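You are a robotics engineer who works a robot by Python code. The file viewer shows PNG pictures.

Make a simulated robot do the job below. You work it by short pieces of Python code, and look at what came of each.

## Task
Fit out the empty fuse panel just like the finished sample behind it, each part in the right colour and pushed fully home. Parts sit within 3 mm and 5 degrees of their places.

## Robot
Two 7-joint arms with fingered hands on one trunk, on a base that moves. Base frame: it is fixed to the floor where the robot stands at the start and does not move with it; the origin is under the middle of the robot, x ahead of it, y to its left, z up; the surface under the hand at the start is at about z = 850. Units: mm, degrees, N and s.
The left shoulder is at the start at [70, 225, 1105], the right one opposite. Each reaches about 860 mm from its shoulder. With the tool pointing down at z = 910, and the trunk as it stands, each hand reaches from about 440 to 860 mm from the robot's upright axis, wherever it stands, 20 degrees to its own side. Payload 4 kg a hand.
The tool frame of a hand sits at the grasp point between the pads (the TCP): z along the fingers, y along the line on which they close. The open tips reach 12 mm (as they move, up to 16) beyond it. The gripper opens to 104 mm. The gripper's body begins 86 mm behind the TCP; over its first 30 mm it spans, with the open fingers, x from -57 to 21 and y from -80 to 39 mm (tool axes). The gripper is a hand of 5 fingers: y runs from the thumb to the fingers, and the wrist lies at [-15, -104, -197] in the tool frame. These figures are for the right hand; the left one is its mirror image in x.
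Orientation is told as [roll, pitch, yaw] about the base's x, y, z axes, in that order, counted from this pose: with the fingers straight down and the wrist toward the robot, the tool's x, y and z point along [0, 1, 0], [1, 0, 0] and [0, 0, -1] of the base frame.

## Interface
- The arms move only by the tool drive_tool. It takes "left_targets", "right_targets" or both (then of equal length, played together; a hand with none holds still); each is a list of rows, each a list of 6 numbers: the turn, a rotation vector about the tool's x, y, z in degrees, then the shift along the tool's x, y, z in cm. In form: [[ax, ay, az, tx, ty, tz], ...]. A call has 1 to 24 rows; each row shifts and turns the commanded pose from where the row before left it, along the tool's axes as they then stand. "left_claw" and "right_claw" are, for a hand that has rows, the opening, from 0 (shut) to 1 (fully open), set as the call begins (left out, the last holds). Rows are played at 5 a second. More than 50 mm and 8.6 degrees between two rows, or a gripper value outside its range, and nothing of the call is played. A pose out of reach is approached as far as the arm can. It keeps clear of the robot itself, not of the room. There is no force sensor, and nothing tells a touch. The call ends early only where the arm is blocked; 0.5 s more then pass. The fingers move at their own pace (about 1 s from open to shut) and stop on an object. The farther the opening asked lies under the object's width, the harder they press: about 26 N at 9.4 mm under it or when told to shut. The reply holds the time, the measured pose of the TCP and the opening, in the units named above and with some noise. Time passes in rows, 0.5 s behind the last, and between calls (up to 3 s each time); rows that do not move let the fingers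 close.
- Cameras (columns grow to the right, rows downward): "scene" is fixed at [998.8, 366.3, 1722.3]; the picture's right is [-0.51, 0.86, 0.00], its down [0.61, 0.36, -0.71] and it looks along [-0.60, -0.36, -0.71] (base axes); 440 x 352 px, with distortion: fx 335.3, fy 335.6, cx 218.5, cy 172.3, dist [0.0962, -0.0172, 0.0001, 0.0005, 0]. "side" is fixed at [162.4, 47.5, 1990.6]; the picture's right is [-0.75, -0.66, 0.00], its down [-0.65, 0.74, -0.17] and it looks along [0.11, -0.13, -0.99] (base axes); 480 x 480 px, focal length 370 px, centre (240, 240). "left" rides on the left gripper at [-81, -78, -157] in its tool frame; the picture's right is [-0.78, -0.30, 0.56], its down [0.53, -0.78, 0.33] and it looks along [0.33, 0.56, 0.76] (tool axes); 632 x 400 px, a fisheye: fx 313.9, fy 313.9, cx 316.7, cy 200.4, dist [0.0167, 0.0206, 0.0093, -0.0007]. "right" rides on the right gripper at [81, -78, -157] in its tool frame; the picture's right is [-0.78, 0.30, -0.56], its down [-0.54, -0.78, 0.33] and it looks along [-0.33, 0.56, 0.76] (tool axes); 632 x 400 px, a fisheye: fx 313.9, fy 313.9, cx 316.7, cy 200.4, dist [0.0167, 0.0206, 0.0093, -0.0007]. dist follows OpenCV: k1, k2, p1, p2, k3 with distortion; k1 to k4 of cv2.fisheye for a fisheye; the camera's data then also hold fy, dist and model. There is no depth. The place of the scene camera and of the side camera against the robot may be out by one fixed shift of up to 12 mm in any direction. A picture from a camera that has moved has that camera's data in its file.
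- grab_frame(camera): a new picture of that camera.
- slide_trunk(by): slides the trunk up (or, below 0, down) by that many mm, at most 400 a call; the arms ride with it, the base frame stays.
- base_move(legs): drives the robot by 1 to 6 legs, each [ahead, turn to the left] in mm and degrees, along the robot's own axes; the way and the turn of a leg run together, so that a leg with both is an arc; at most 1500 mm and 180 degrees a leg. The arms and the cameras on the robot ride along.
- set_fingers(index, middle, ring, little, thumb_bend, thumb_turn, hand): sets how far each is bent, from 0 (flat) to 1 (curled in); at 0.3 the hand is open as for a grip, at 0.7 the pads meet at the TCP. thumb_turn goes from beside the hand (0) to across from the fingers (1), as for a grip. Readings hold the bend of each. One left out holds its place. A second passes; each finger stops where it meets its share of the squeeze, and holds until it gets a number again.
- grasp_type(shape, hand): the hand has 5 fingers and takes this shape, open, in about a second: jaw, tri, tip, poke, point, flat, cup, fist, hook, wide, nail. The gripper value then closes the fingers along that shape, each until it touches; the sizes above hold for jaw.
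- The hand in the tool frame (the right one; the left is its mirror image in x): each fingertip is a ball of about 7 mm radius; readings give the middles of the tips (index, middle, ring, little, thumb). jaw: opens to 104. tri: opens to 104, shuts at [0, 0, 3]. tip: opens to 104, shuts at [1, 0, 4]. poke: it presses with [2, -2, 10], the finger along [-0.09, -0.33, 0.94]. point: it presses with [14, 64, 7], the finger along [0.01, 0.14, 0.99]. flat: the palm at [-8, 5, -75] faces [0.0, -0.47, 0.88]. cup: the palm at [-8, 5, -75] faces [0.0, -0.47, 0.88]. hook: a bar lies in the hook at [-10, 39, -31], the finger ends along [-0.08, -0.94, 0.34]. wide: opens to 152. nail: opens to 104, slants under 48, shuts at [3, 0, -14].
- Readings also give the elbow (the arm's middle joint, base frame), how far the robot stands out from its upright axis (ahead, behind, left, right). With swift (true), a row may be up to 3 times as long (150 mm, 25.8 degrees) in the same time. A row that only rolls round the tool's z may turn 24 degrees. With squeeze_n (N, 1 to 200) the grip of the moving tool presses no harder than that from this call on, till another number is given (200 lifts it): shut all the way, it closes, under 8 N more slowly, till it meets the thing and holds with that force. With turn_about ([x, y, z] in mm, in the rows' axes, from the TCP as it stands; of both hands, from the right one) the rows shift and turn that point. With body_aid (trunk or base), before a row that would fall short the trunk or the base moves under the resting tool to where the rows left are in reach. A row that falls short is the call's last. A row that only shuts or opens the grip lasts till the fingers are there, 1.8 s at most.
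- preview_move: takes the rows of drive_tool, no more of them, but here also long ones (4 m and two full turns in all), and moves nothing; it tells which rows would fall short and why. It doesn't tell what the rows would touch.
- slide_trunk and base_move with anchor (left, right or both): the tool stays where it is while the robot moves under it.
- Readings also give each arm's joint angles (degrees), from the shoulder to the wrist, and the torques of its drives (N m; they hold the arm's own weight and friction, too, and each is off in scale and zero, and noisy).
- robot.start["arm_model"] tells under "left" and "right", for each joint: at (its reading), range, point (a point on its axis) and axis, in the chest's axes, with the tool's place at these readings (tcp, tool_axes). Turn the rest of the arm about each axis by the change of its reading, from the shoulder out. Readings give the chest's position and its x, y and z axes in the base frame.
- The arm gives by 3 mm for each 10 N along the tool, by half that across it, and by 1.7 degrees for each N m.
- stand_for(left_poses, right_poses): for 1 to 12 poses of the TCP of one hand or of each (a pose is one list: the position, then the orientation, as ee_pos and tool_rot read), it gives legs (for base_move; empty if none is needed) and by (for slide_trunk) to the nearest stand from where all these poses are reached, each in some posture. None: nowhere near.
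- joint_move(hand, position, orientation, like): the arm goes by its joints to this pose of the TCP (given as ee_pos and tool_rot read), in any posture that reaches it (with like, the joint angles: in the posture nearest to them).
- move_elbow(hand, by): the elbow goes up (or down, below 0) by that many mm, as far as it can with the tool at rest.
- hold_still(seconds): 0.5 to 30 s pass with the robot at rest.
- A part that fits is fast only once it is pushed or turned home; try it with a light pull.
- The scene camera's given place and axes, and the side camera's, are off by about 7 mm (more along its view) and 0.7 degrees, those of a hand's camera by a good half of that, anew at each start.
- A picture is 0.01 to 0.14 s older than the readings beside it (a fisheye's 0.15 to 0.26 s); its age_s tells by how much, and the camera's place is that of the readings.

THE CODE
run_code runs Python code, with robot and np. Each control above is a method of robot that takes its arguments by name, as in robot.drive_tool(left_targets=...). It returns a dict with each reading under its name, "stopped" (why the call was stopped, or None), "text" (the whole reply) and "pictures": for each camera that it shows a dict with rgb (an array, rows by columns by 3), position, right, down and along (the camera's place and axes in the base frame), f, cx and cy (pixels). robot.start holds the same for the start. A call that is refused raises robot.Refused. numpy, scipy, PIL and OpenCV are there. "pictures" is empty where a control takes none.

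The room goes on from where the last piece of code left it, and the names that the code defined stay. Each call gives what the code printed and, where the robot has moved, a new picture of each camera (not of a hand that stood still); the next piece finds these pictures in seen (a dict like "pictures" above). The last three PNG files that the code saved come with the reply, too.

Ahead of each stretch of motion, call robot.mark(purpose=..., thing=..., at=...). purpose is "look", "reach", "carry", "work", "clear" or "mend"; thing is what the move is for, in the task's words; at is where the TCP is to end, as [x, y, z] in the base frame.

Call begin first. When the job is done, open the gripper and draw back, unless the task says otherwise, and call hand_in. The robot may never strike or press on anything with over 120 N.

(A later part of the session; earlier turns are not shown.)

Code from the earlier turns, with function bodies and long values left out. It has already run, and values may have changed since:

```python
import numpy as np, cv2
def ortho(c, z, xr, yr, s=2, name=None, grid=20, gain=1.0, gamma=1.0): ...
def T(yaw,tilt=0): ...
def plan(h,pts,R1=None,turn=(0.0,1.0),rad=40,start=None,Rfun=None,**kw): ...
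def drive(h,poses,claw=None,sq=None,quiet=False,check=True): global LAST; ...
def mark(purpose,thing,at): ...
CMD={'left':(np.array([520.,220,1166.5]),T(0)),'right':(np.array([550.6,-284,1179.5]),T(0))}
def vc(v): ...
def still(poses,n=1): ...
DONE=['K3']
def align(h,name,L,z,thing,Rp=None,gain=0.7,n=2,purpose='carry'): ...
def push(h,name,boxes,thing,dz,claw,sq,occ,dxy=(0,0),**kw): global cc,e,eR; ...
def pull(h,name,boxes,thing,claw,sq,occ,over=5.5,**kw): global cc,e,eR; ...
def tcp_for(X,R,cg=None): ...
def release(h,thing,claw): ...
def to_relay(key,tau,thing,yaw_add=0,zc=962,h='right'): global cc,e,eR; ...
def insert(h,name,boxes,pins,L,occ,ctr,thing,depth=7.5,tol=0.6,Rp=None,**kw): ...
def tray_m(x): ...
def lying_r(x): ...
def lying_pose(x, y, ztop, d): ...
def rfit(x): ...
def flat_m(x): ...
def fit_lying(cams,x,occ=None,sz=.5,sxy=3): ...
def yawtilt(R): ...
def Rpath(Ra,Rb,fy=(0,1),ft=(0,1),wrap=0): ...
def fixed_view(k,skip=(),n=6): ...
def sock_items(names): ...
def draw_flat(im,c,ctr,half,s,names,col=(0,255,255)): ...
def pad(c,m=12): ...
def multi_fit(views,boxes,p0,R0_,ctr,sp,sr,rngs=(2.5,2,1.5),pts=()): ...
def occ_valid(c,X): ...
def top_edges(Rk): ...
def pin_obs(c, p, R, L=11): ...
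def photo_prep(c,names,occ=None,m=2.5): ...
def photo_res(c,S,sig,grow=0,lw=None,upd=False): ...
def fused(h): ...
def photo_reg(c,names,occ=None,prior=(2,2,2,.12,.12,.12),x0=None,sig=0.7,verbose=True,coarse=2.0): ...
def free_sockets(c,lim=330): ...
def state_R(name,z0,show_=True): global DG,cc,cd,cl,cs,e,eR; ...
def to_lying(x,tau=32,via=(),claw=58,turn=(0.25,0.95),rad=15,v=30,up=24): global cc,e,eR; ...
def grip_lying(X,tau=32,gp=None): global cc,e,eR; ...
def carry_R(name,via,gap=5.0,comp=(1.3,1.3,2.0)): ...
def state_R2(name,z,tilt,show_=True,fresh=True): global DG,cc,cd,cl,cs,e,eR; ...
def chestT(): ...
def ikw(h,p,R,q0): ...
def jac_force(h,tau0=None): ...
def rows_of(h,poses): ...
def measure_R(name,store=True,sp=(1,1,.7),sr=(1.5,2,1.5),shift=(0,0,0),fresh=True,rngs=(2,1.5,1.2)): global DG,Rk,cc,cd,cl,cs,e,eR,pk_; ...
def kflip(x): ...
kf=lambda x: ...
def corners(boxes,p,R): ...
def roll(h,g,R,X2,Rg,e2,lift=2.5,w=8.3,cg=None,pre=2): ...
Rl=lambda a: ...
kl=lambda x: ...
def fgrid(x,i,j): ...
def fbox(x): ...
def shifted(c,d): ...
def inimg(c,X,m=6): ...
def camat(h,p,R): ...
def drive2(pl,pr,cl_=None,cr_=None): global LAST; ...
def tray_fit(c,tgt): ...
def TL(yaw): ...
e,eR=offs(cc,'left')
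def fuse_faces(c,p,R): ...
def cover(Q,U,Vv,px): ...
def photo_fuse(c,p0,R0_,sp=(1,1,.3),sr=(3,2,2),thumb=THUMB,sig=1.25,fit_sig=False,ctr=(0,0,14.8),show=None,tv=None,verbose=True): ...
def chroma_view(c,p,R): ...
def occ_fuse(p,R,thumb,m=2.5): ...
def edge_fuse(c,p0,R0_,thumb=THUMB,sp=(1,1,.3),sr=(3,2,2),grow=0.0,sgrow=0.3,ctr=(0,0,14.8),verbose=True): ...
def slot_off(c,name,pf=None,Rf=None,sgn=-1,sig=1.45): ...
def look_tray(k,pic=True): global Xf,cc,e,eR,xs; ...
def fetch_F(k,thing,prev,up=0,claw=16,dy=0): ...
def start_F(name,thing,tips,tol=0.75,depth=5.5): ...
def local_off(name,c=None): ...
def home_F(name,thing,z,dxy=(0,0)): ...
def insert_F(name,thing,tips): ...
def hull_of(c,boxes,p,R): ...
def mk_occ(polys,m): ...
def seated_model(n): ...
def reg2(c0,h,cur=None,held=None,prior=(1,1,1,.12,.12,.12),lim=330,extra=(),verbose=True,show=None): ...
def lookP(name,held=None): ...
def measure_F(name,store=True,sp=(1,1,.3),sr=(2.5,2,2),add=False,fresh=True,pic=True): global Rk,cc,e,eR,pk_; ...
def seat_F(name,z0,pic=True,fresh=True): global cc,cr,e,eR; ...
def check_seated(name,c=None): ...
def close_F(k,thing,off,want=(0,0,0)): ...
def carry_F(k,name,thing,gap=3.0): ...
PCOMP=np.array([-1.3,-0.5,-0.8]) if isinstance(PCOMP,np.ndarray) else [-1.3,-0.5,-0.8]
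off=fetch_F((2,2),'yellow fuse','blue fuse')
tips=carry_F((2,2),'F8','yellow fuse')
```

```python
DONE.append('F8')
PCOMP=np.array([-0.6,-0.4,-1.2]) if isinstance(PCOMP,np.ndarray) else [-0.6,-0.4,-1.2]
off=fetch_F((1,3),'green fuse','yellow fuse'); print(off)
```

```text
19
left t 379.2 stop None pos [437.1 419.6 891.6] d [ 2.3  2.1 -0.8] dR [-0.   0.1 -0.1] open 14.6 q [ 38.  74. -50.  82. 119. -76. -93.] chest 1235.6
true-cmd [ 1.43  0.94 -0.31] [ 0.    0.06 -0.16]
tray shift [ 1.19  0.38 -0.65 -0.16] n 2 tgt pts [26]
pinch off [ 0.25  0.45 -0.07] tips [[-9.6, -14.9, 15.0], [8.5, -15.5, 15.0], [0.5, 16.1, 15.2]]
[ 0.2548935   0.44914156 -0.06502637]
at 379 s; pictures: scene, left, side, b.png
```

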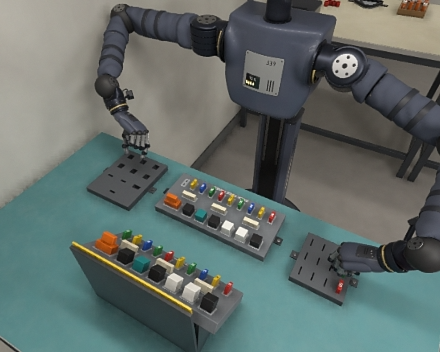

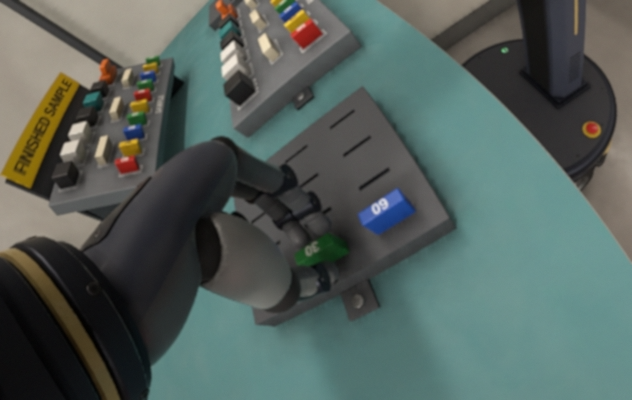

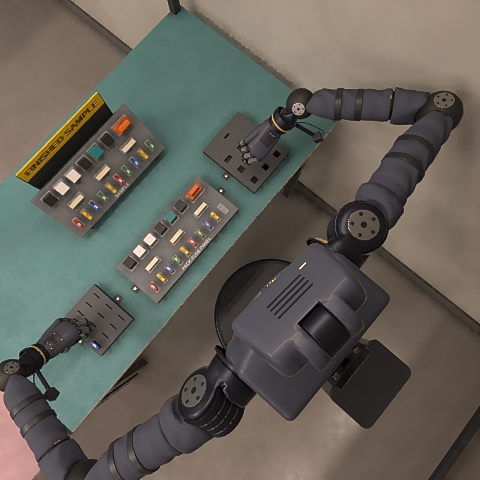

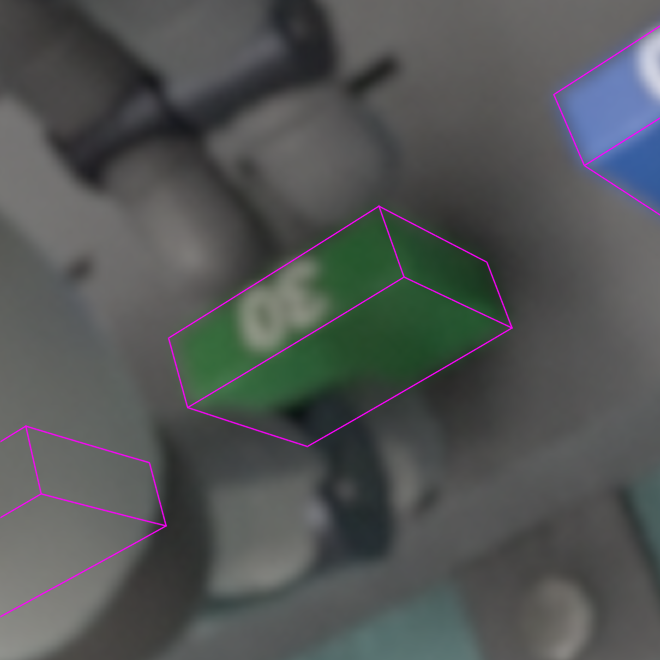

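```python
assert abs(off).max()<3
close_F((1,3),'green fuse',off); tips=carry_F((1,3),'F9','green fuse')
```

```text
left t 380.8 stop None pos [437.2 419.7 891.8] d [ 2.4  2.2 -0.6] dR [-0.   0.1 -0.1] open 3.9 q [ 38.  74. -50.  82. 119. -76. -93.] chest 1235.6
true-cmd [ 1.52  1.05 -0.1 ] [ 0.    0.05 -0.15]
tray shift [ 1.17  0.7  -0.34 -0.16] n 2 tgt pts [25]
pinch off [ 0.35  0.24 -0.16] tips [[-8.6, -9.2, 15.0], [9.5, -10.3, 14.4], [-0.4, 9.3, 15.3]]
edge fuse [ 0.3  -0.14  0.02] [-0.36 -0.69 -0.31] grow 0.07 sd [0.18 0.18 0.29 0.7  0.67 0.54 0.12] {1: (18, -0.04), 2: (14, -0.11), 4: (7, 0.25), 7: (1, 0.99), 8: (15, -0.16)}
held [ 0.53 -0.85 18.33]
18
left t 384.9 stop None pos [ 382.2 -129.2  909. ] d [-0.   3.  -2.2] dR [-0.1 -0.  -0.2] open 3.9 q [ 53.  13. -74. 104.  61. -64.  -8.] chest 1233.7
[333.8, 278.7, 1040.7]
reg2 [-0.   -0.36 -0.51  0.02 -0.01  0.03 -0.04  0.27 -0.16] R2:83/0.10 F7:59/0.21 F8:53/0.18 F9:30/0.06
true-cmd [-0.52  1.25 -0.83] [-0.17 -0.09 -0.29]
part vs socket [ 0.12  1.46 14.32] [-1.48 -0.66  0.04] tips [0.24 1.18 3.32] 55
at 385 s; pictures: scene, left, side, b.png, a.png
```

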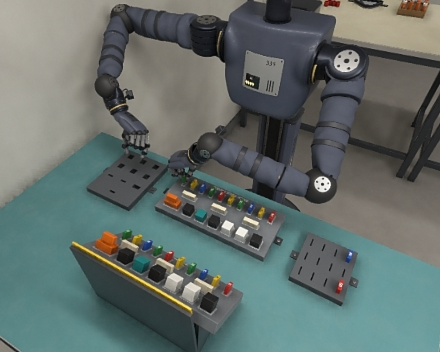

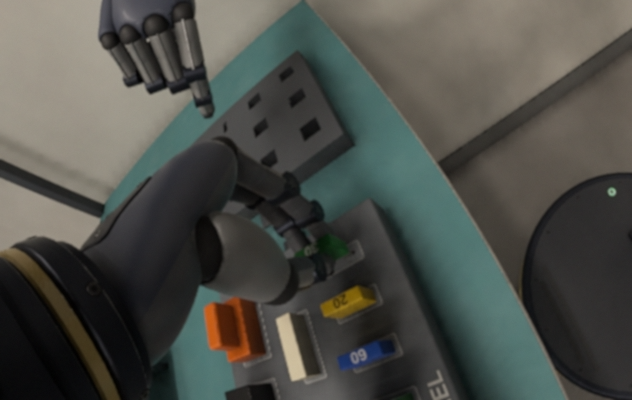

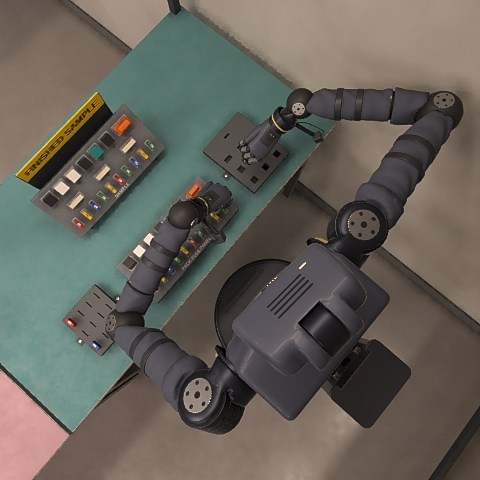

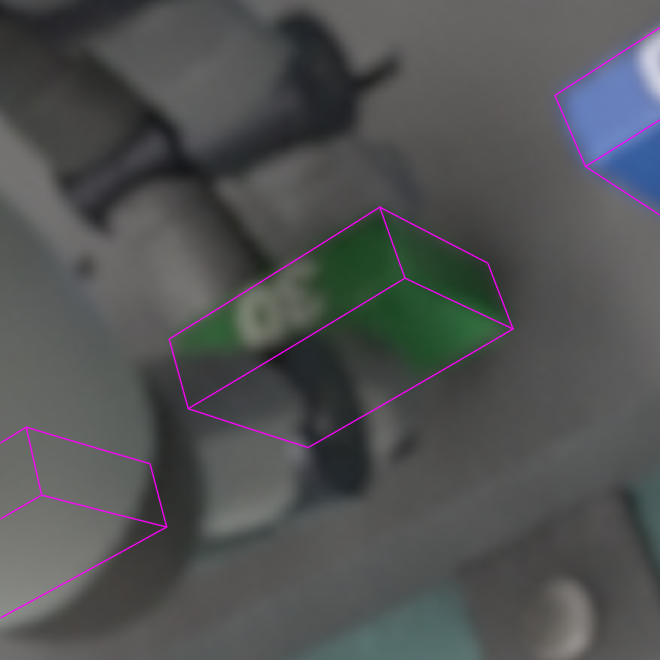

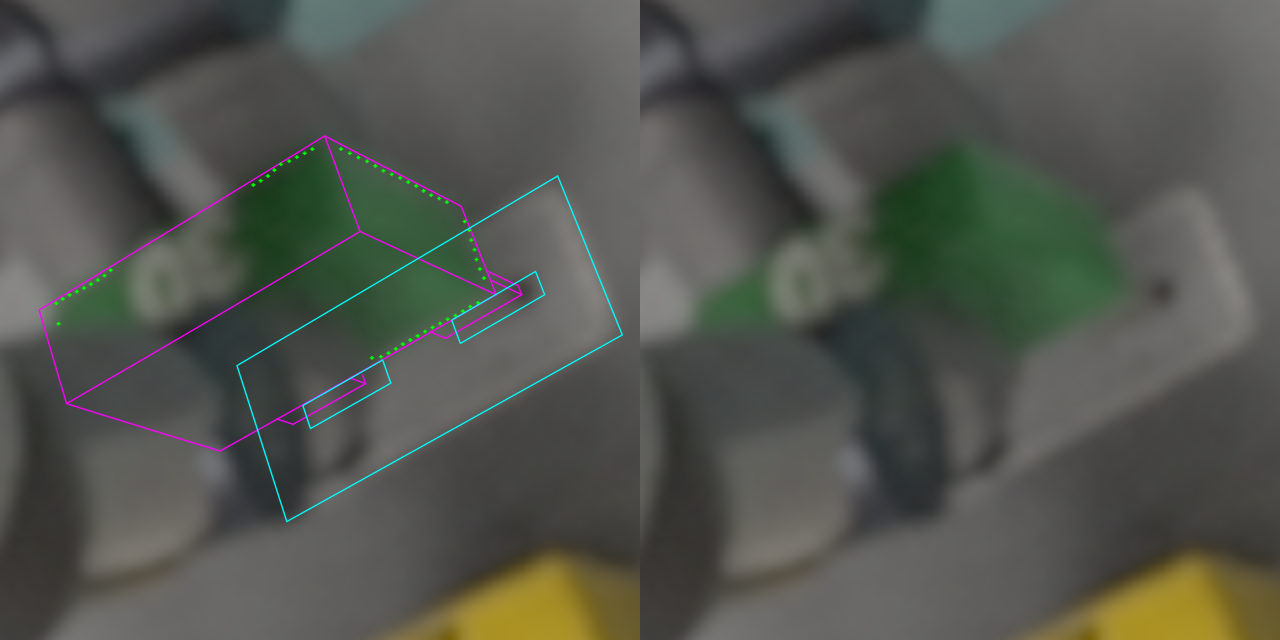

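```python
X=insert_F('F9','green fuse',tips)
```

```text
reg2 [ 0.32 -0.35 -0.35  0.04 -0.02 -0.03  0.03  0.25 -0.11] R2:91/0.13 F7:58/0.14 F8:58/0.16 F9:27/0.08
true-cmd [-1.36  0.01 -0.96] [ 0.04 -0.16 -0.19]
part vs socket [-0.68 -1.21 12.88] [-0.61 -0.8   0.4 ] tips [-0.52 -1.32  1.89] 54
reg2 [ 0.25 -0.46 -0.18  0.01 -0.    0.03  0.02  0.21 -0.16] R2:87/0.09 F7:57/0.20 F8:57/0.20 F9:29/0.09
true-cmd [-0.76 -0.61 -0.56] [-0.13 -0.05  0.06]
part vs socket [ 0.76 -0.3  12.7 ] [-0.13  0.21  0.37] tips [ 0.72 -0.33  1.7 ] 53
left t 387.6 stop None pos [ 383.9 -132.1  901.8] d [ 1.6  0.4 -0.3] dR [-0.2 -0.1  0.2] open 4.9 q [ 53.  12. -74. 101.  62. -65.  -8.] chest 1233.8
[12.87, -2.74, 6.8, 1.91, -0.38, 0.59, -0.03]
reg2 [ 0.06 -0.71 -0.73  0.01 -0.01 -0.    0.05  0.19 -0.15] R2:77/0.10 F7:61/0.12 F8:54/0.16 F9:28/0.06
true-cmd [0.21 0.06 0.95] [-0.22 -0.12  0.15]
part vs socket [ 0.82 -0.16  7.12] [-2.52  0.69  0.68] tips [ 0.69 -0.64 -3.87] 53
true-cmd [0.21 0.06 0.95] [-0.22 -0.12  0.15]
seat F9 [0.29 0.15 7.79] [-2.5  1.3  0.2] 54 tips [[-8.1, -9.2, 14.2], [9.4, -9.1, 15.0], [-0.4, 9.5, 14.9]]
left t 389.2 stop None pos [ 383.2 -131.7  894.5] d [ 0.9  0.5 10. ] dR [-0.5 -0.1 -0.2] open 4.6 q [ 52.  12. -74. 100.  62. -64.  -9.] chest 1233.9
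[6.91, -0.32, 0.88, -1.55, -0.87, -0.62, -0.24]
reg2 [-0.01 -1.19 -0.22  0.01 -0.03  0.   -0.01  0.24 -0.18] R2:85/0.11 F7:64/0.20 F8:51/0.12 F9:20/0.04
true-cmd [-0.63 -0.56 10.49] [-0.51 -0.24 -0.28]
seat F9 [-0.01 -0.02  0.2 ] [-0.6 -0.2  0.1] 54 tips [[-9.6, -9.1, 13.8], [8.3, -8.6, 14.2], [-0.8, 9.3, 14.4]]
left t 390.5 stop None pos [ 382.7 -131.8  897. ] d [ 0.4  0.4 -2. ] dR [ 0.3  0.2 -0.2] open 3.1 q [ 52.  12. -74. 101.  62. -65.  -9.] chest 1234.9
[14.64, -3.33, 9.82, 3.62, -0.38, 1.29, 0.07]
reg2 [ 0.47 -0.57  0.19 -0.   -0.   -0.02  0.04  0.32 -0.18] R2:84/0.10 F7:62/0.16 F8:51/0.13 F9:23/0.08
true-cmd [-0.68  0.05 -1.77] [ 0.2   0.16 -0.35]
seat F9 [-0.08 -0.06  0.43] [-1.2 -0.7  0.3] 53 tips [[-9.3, -8.4, 15.8], [8.9, -8.5, 14.9], [-0.8, 10.0, 16.5]]
at 390 s; pictures: scene, left, side, b.png, a.png
```

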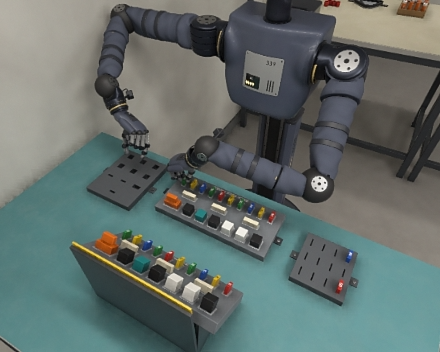

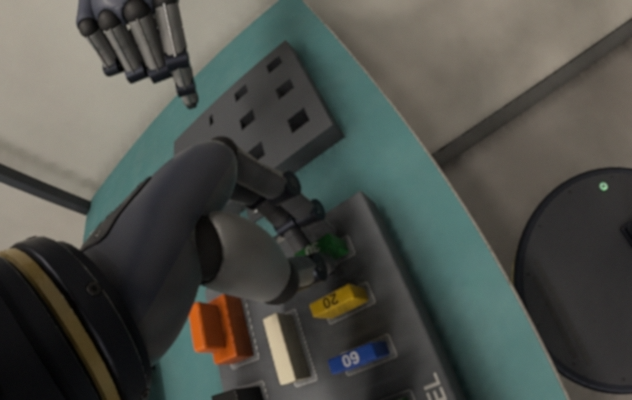

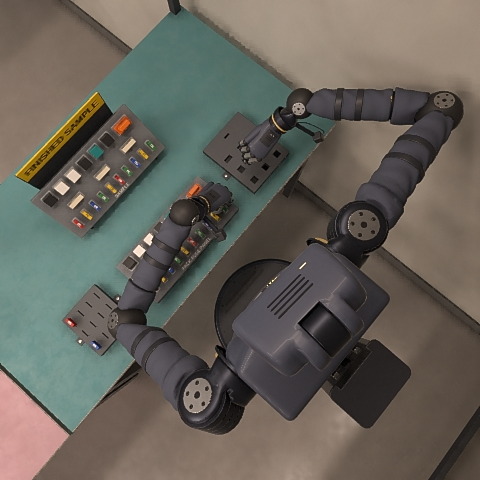

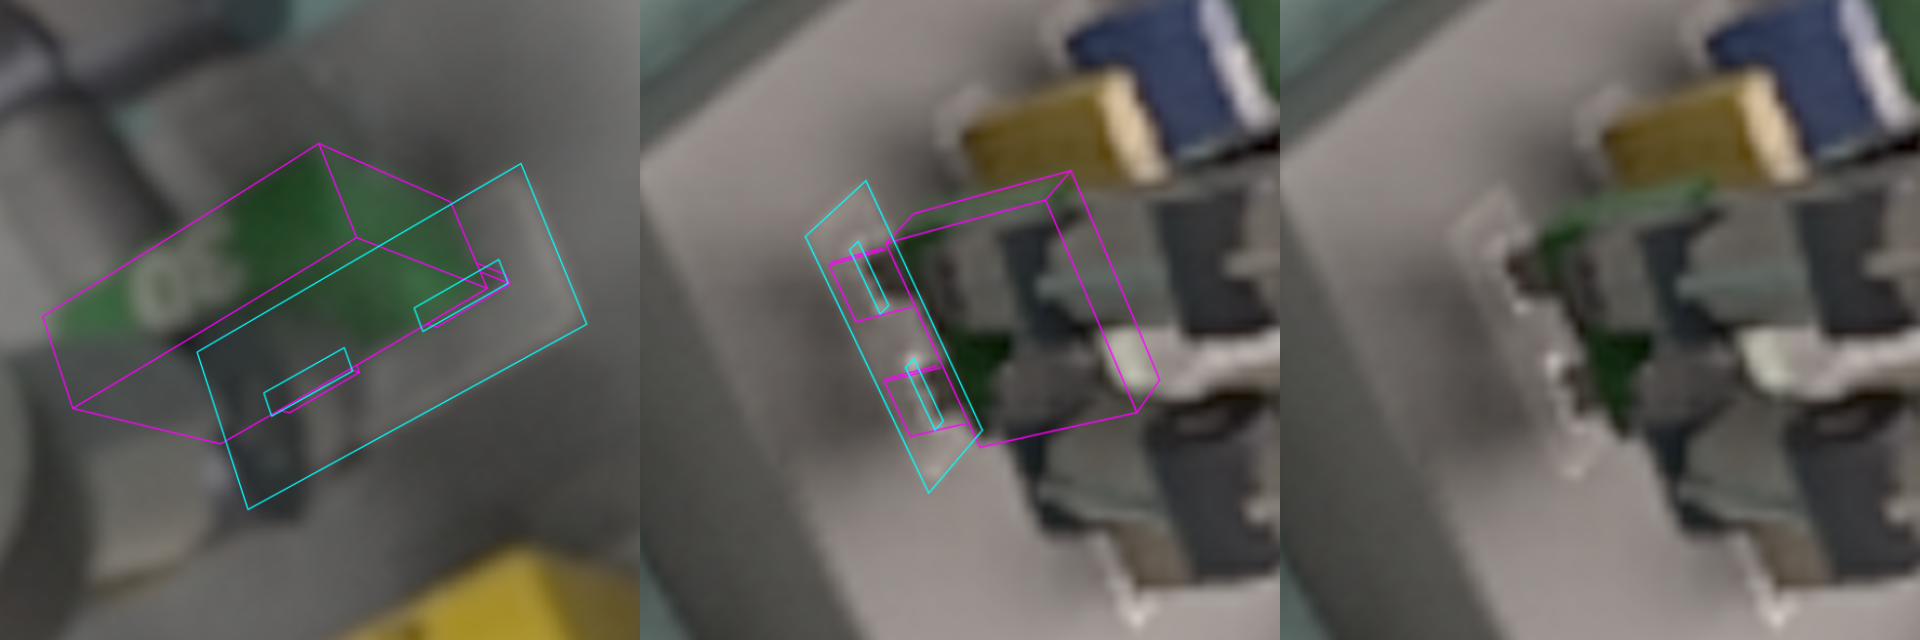

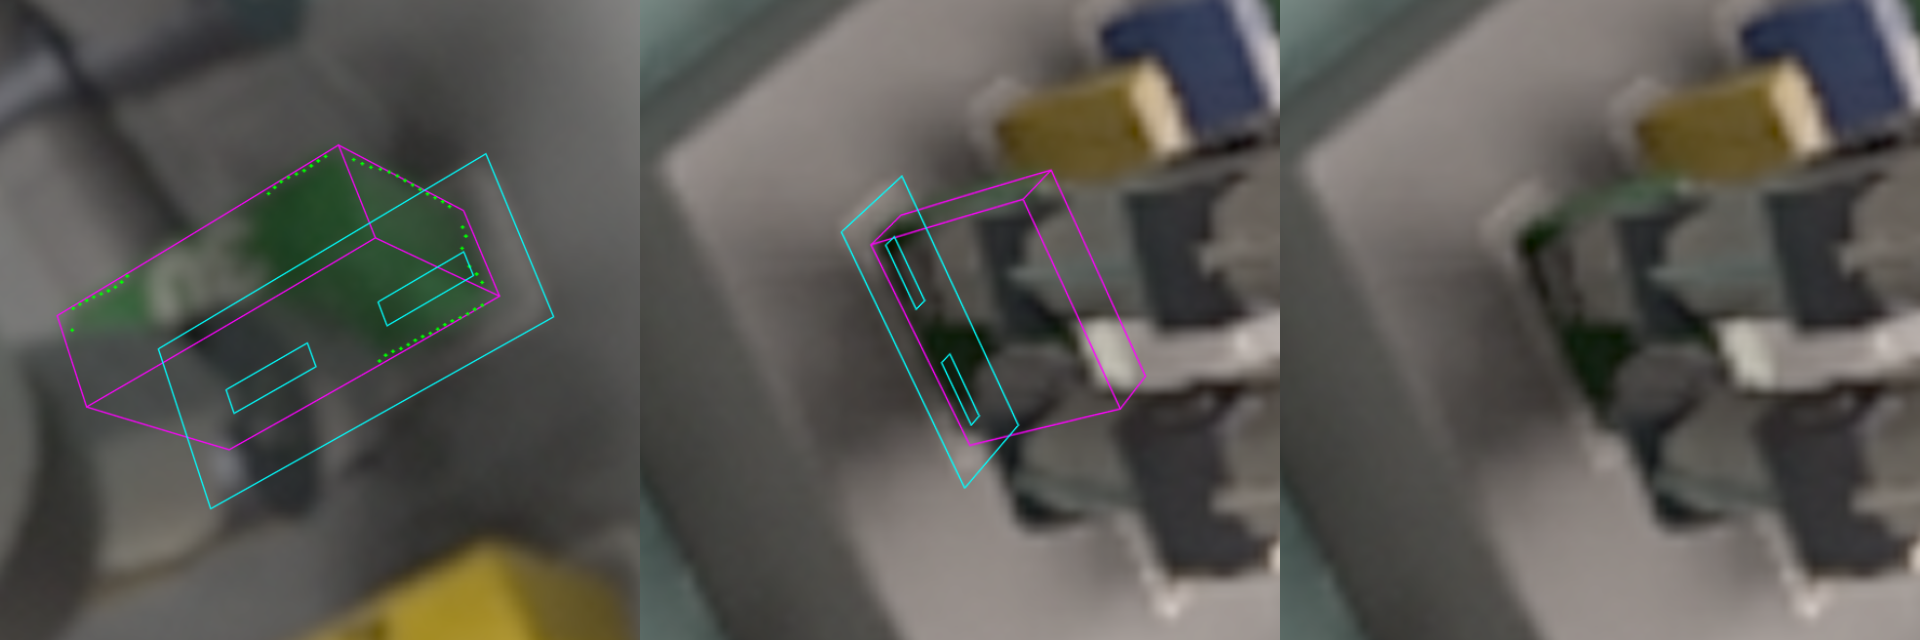

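```python
DONE.append('F9')
import inspect
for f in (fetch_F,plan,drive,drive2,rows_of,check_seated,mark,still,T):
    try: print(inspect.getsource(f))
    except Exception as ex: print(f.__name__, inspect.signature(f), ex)
print(CMD['left'], CMD['right'], e, DONE)
```

```text
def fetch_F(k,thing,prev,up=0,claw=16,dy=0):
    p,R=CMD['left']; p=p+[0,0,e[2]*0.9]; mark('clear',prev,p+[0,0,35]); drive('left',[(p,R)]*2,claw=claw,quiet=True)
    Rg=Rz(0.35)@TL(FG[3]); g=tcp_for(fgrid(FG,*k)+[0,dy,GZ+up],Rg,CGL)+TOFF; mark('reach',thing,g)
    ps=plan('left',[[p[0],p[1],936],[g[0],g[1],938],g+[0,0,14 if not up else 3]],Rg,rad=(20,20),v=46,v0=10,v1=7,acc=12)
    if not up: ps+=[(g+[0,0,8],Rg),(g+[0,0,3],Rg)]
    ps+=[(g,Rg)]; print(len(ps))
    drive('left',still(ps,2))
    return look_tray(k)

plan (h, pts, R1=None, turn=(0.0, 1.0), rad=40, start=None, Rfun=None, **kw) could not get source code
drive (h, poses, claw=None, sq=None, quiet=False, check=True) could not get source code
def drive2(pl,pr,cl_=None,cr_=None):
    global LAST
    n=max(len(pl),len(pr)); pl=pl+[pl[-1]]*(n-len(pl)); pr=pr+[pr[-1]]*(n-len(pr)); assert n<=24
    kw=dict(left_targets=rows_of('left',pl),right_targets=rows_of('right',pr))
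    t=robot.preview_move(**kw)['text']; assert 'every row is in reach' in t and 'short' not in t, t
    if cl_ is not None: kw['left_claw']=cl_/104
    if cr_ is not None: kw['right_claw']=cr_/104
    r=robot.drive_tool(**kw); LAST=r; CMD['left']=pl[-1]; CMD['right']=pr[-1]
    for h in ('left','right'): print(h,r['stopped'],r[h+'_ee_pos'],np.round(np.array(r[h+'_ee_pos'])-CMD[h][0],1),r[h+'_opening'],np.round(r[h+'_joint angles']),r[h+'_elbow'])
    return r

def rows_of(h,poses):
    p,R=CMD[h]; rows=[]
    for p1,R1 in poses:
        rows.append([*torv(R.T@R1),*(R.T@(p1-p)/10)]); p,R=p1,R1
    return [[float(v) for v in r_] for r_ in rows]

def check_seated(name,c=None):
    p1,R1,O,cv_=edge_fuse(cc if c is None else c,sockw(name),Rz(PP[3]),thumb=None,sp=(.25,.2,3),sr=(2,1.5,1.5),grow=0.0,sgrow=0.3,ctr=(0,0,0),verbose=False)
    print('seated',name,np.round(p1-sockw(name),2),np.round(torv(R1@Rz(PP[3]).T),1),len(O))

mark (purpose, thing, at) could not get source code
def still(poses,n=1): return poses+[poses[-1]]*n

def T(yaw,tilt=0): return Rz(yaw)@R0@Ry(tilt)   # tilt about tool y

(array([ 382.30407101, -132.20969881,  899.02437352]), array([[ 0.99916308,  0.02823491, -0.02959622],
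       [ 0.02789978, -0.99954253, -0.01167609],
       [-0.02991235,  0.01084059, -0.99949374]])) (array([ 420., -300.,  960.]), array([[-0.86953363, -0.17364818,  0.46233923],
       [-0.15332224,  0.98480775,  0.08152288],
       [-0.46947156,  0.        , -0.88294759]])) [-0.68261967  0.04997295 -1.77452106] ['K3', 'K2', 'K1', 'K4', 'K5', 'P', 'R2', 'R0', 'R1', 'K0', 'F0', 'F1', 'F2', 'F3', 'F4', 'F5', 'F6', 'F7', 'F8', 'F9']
at 390 s; pictures: none, as the robot has not moved
```

```python
p,R=CMD['left']; p=p+[0,0,e[2]*0.9]
top=np.array([p[0]+2,p[1]+6,955.])
mark('clear','green fuse',top)
ps=[(p,R)]*2+[(p+[0,0,8],R),(p+[0,0,22],R),(p+[0.5,1,40],R),(top,R)]
r=drive('left',ps,claw=16)
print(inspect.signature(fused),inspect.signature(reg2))
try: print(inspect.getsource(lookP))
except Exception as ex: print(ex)
```

```text
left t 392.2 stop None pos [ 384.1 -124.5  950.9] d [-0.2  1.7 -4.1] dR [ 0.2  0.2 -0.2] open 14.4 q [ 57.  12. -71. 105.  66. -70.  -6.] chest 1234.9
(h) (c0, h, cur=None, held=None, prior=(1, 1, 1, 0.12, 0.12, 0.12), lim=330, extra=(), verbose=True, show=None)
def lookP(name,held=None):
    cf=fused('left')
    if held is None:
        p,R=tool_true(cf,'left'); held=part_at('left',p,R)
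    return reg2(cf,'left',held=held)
at 392 s; pictures: scene, left, side
```

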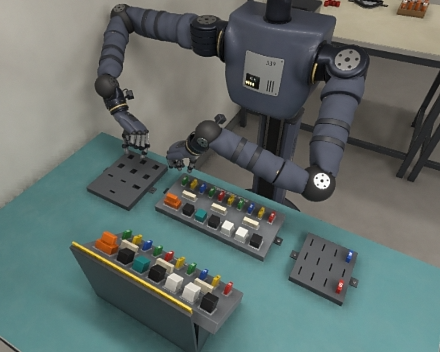

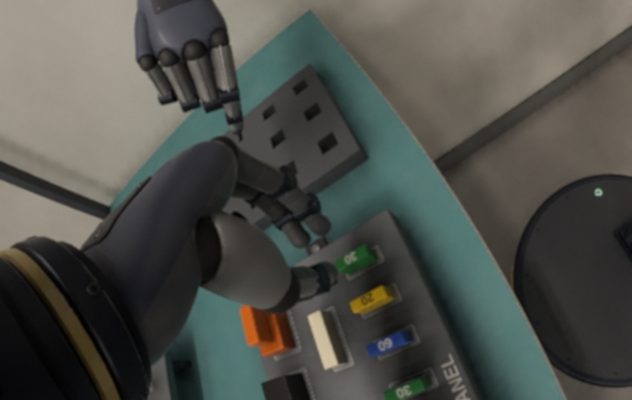

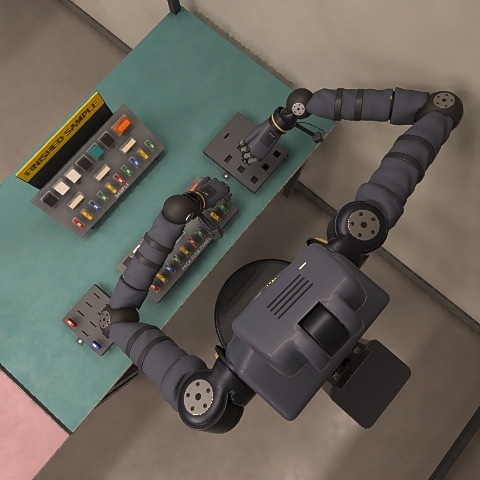

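```python
from PIL import Image
cf=fused('left'); out=reg2(cf,'left')
c1=out[0] if isinstance(out,tuple) else out
for n in ('F7','F8','F9'):
    try: check_seated(n,c1)
    except Exception as ex: print(n,ex)
cr_=fused('right')
im=np.clip(np.asarray(cr_['rgb']),0,255).astype(np.uint8)
Image.fromarray(im).resize((632*3,400*3),Image.BICUBIC).save('r.png')
```

```text
reg2 [ 0.34 -1.03  2.08  0.09 -0.02  0.03 -0.07  0.31 -0.  ] R2:79/0.09 F6:34/0.46 F7:44/0.24 F8:43/0.15 F9:34/0.21
seated F7 [ 0.06  0.09 -0.44] [0.6 0.8 0.5] 73
seated F8 [ 0.11  0.04 -0.06] [ 0.5  0.1 -0.3] 72
seated F9 [0.09 0.   0.19] [ 0.6  0.7 -0.1] 67
at 392 s; pictures: r.png
```

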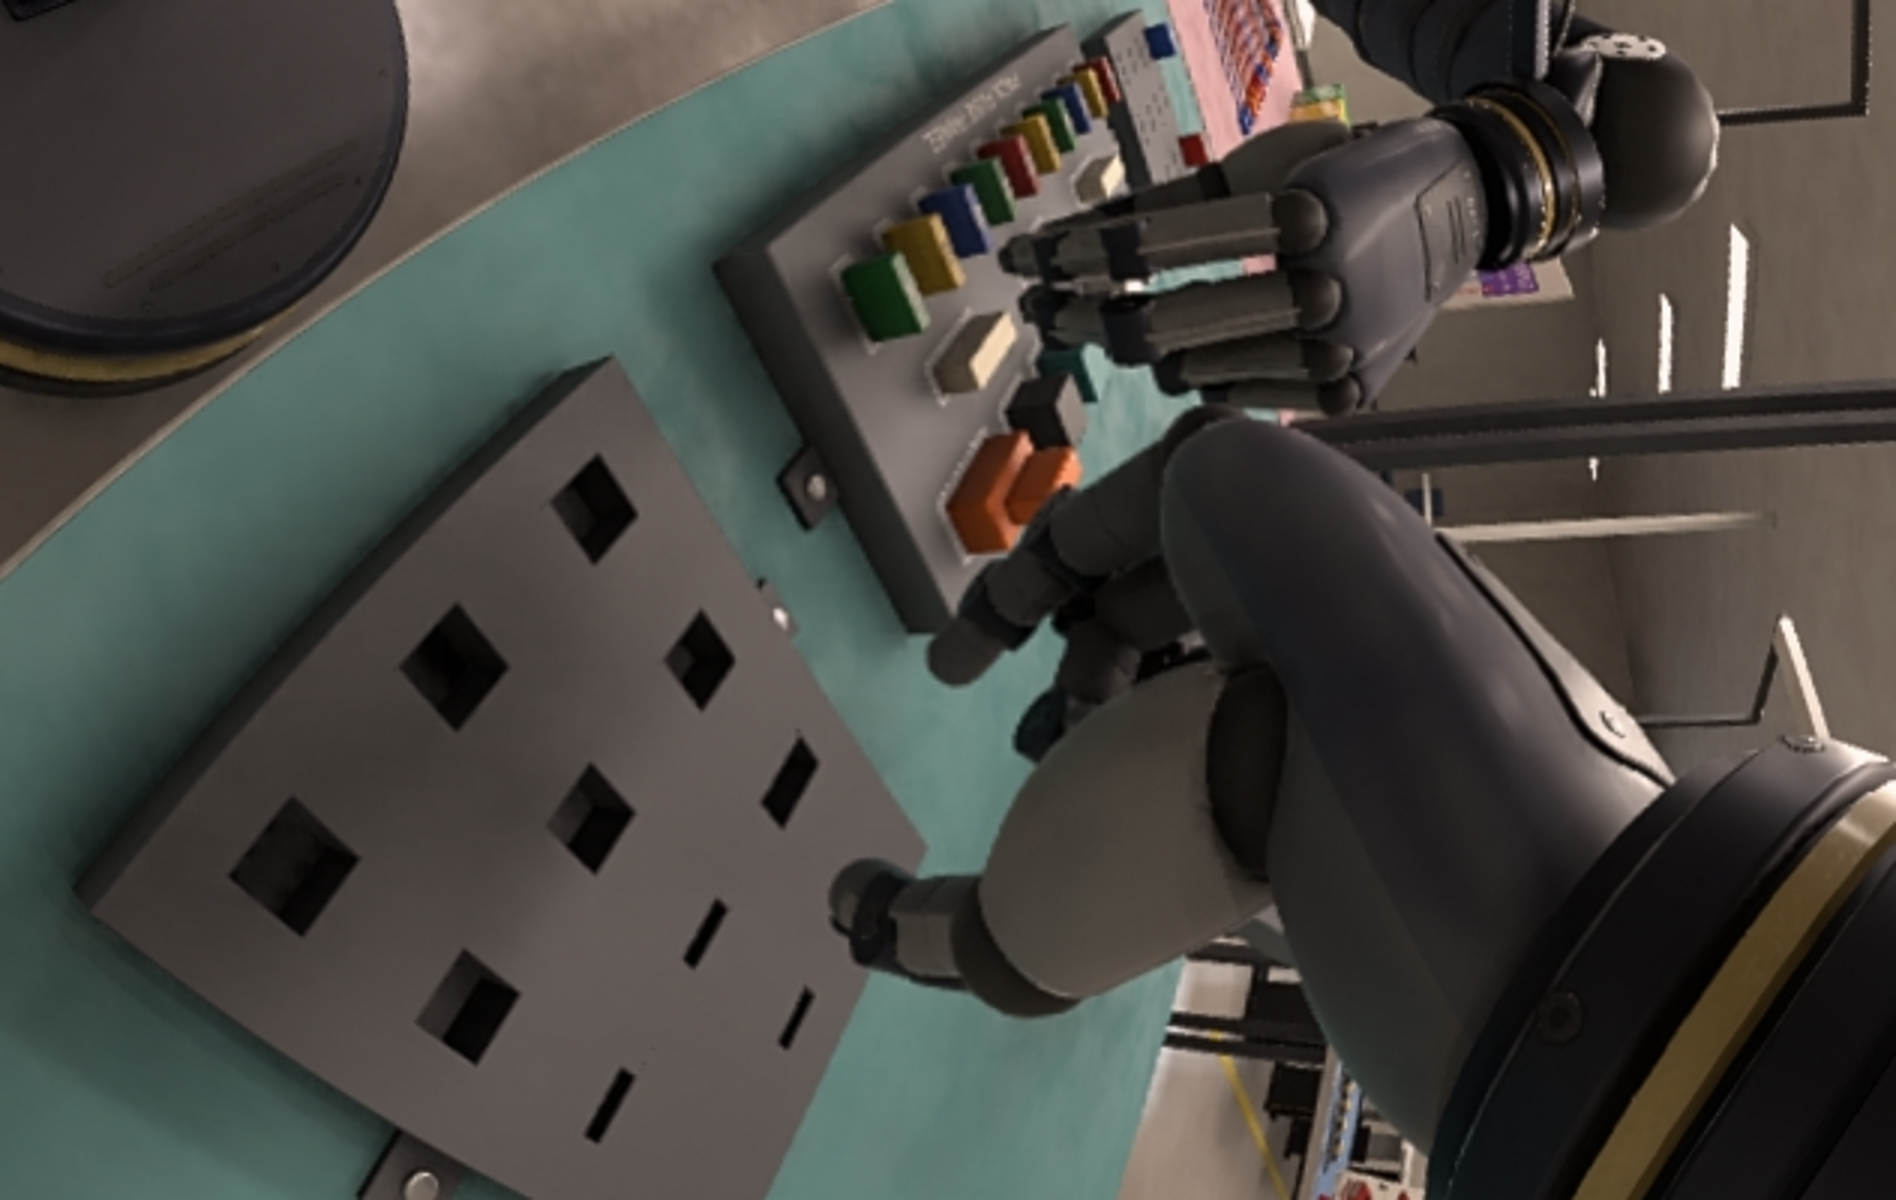

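```python
p,R=CMD['left']; g=np.array([465.,285.,1005.])
mark('clear','fuse panel',g)
ps=plan('left',[[p[0]+10,p[1]+60,990],g],R,rad=40,v=46,v0=14,v1=10,acc=12)
print(len(ps))
r=drive('left',ps,claw=90)
cl=fused('left'); cr_=fused('right')
Image.fromarray(np.clip(np.asarray(cl['rgb']),0,255).astype(np.uint8)).resize((632*3,400*3),Image.BICUBIC).save('l.png')
Image.fromarray(np.clip(np.asarray(cr_['rgb']),0,255).astype(np.uint8)).crop((220,0,420,220)).resize((1200,1320),Image.BICUBIC).save('r.png')
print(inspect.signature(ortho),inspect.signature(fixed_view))
```

```text
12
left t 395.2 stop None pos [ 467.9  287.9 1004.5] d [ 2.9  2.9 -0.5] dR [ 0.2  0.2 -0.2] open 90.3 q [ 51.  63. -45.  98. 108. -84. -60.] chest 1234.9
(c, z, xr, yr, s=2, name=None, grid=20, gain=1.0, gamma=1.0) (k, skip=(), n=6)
at 395 s; pictures: scene, left, side, l.png, r.png
```

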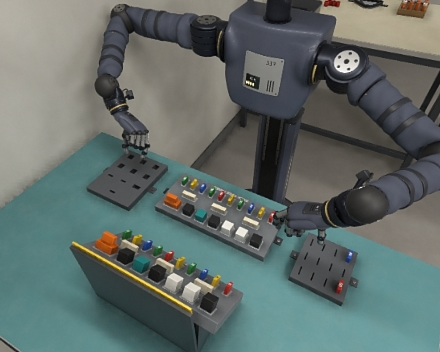

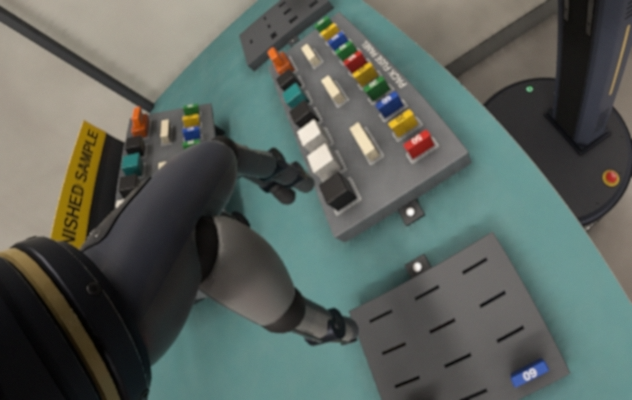

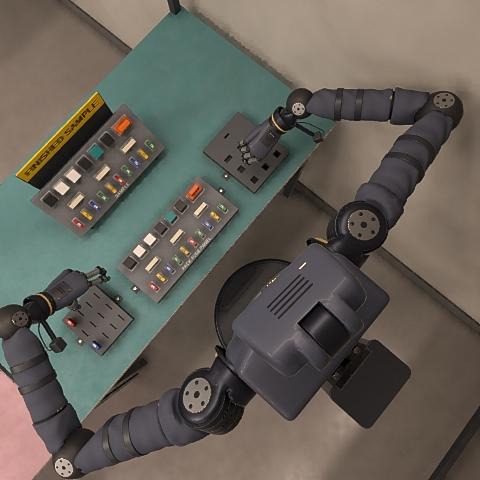

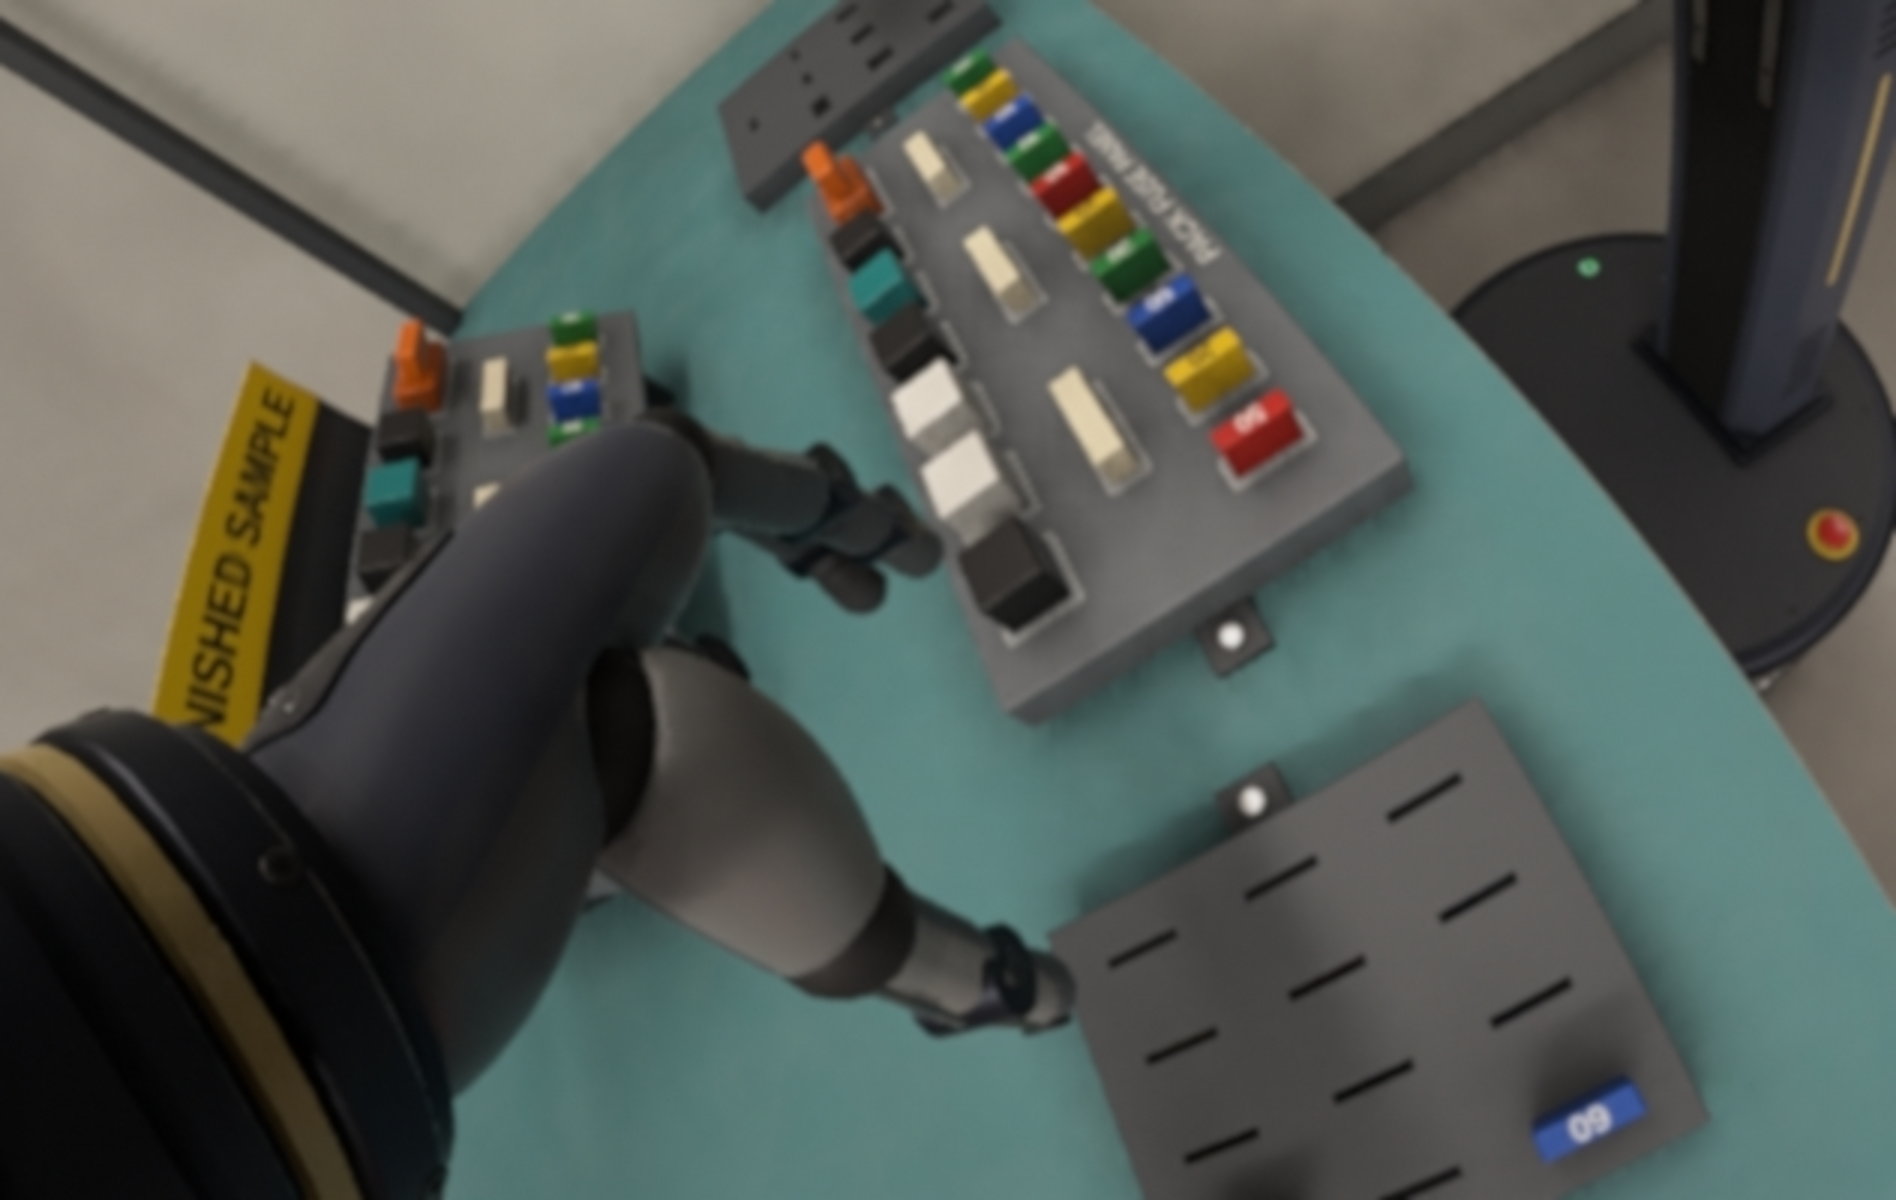

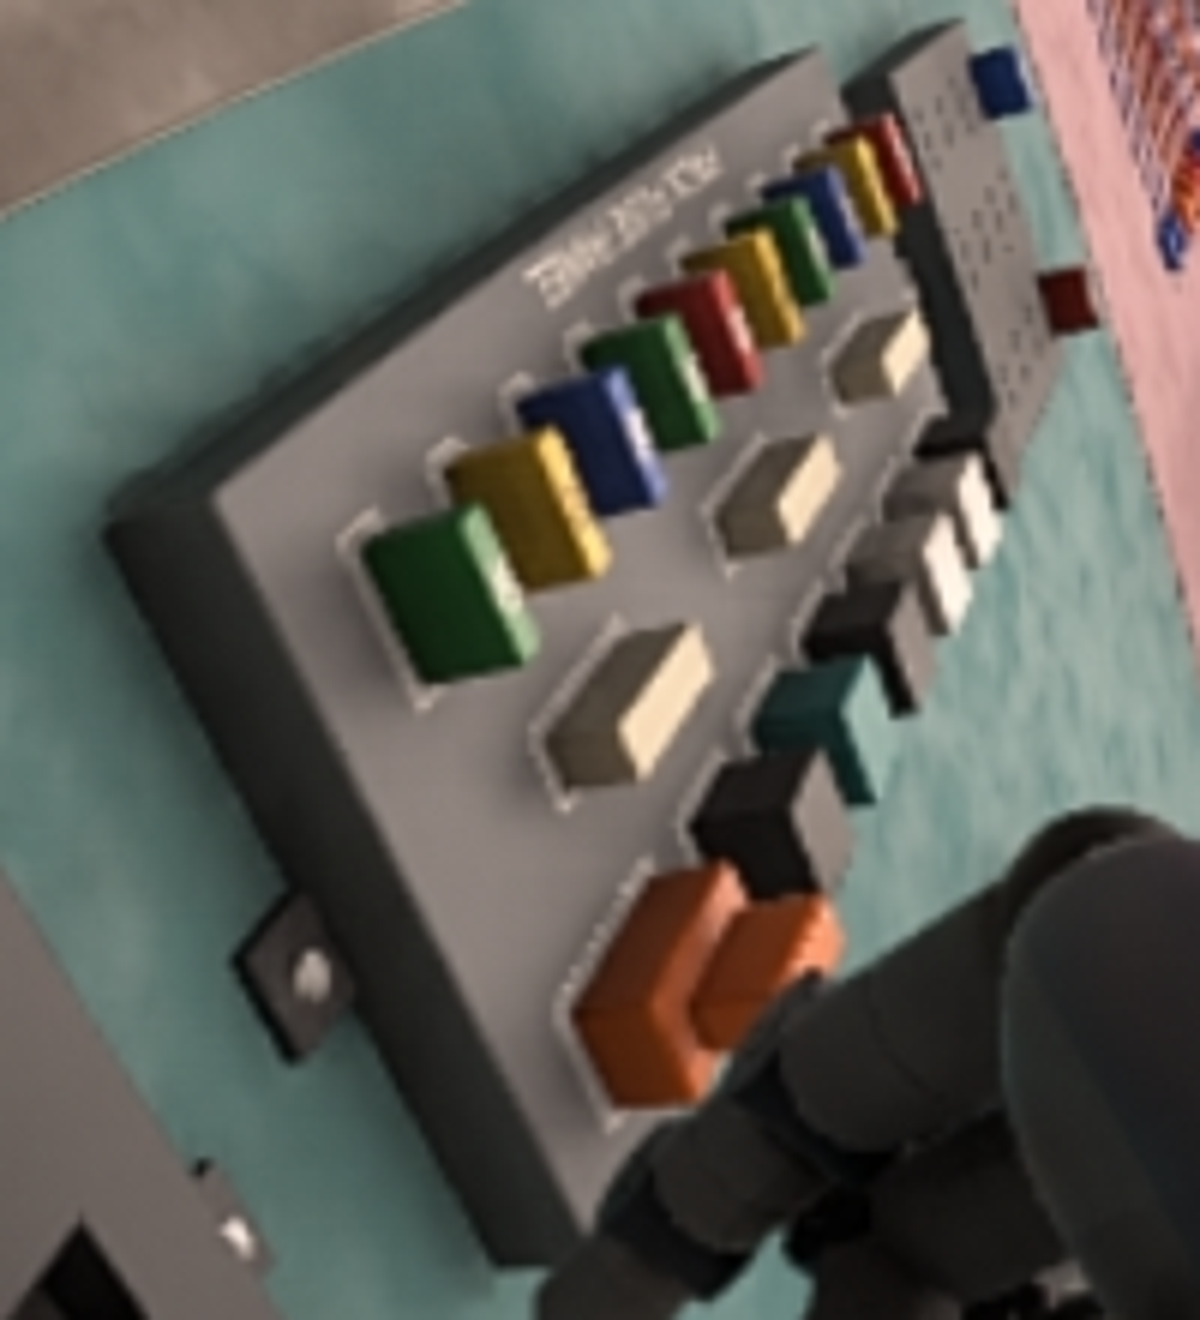

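```python
def avg(cam,n=8):
    a=[]
    for i in range(n):
        r=robot.grab_frame(camera=cam); a.append(np.asarray(r['pictures'][cam]['rgb'],float))
    return np.mean(a,0)
s=avg('scene'); d=avg('side')
Image.fromarray(s.astype(np.uint8)).crop((70,160,370,340)).resize((1800,1080),Image.BICUBIC).save('s.png')
Image.fromarray(d.astype(np.uint8)).crop((20,90,260,360)).resize((1440,1620),Image.BICUBIC).rotate(-48,Image.BICUBIC).crop((0,200,1440,1400)).save('d.png')
```

```text
at 395 s; pictures: s.png, d.png
```

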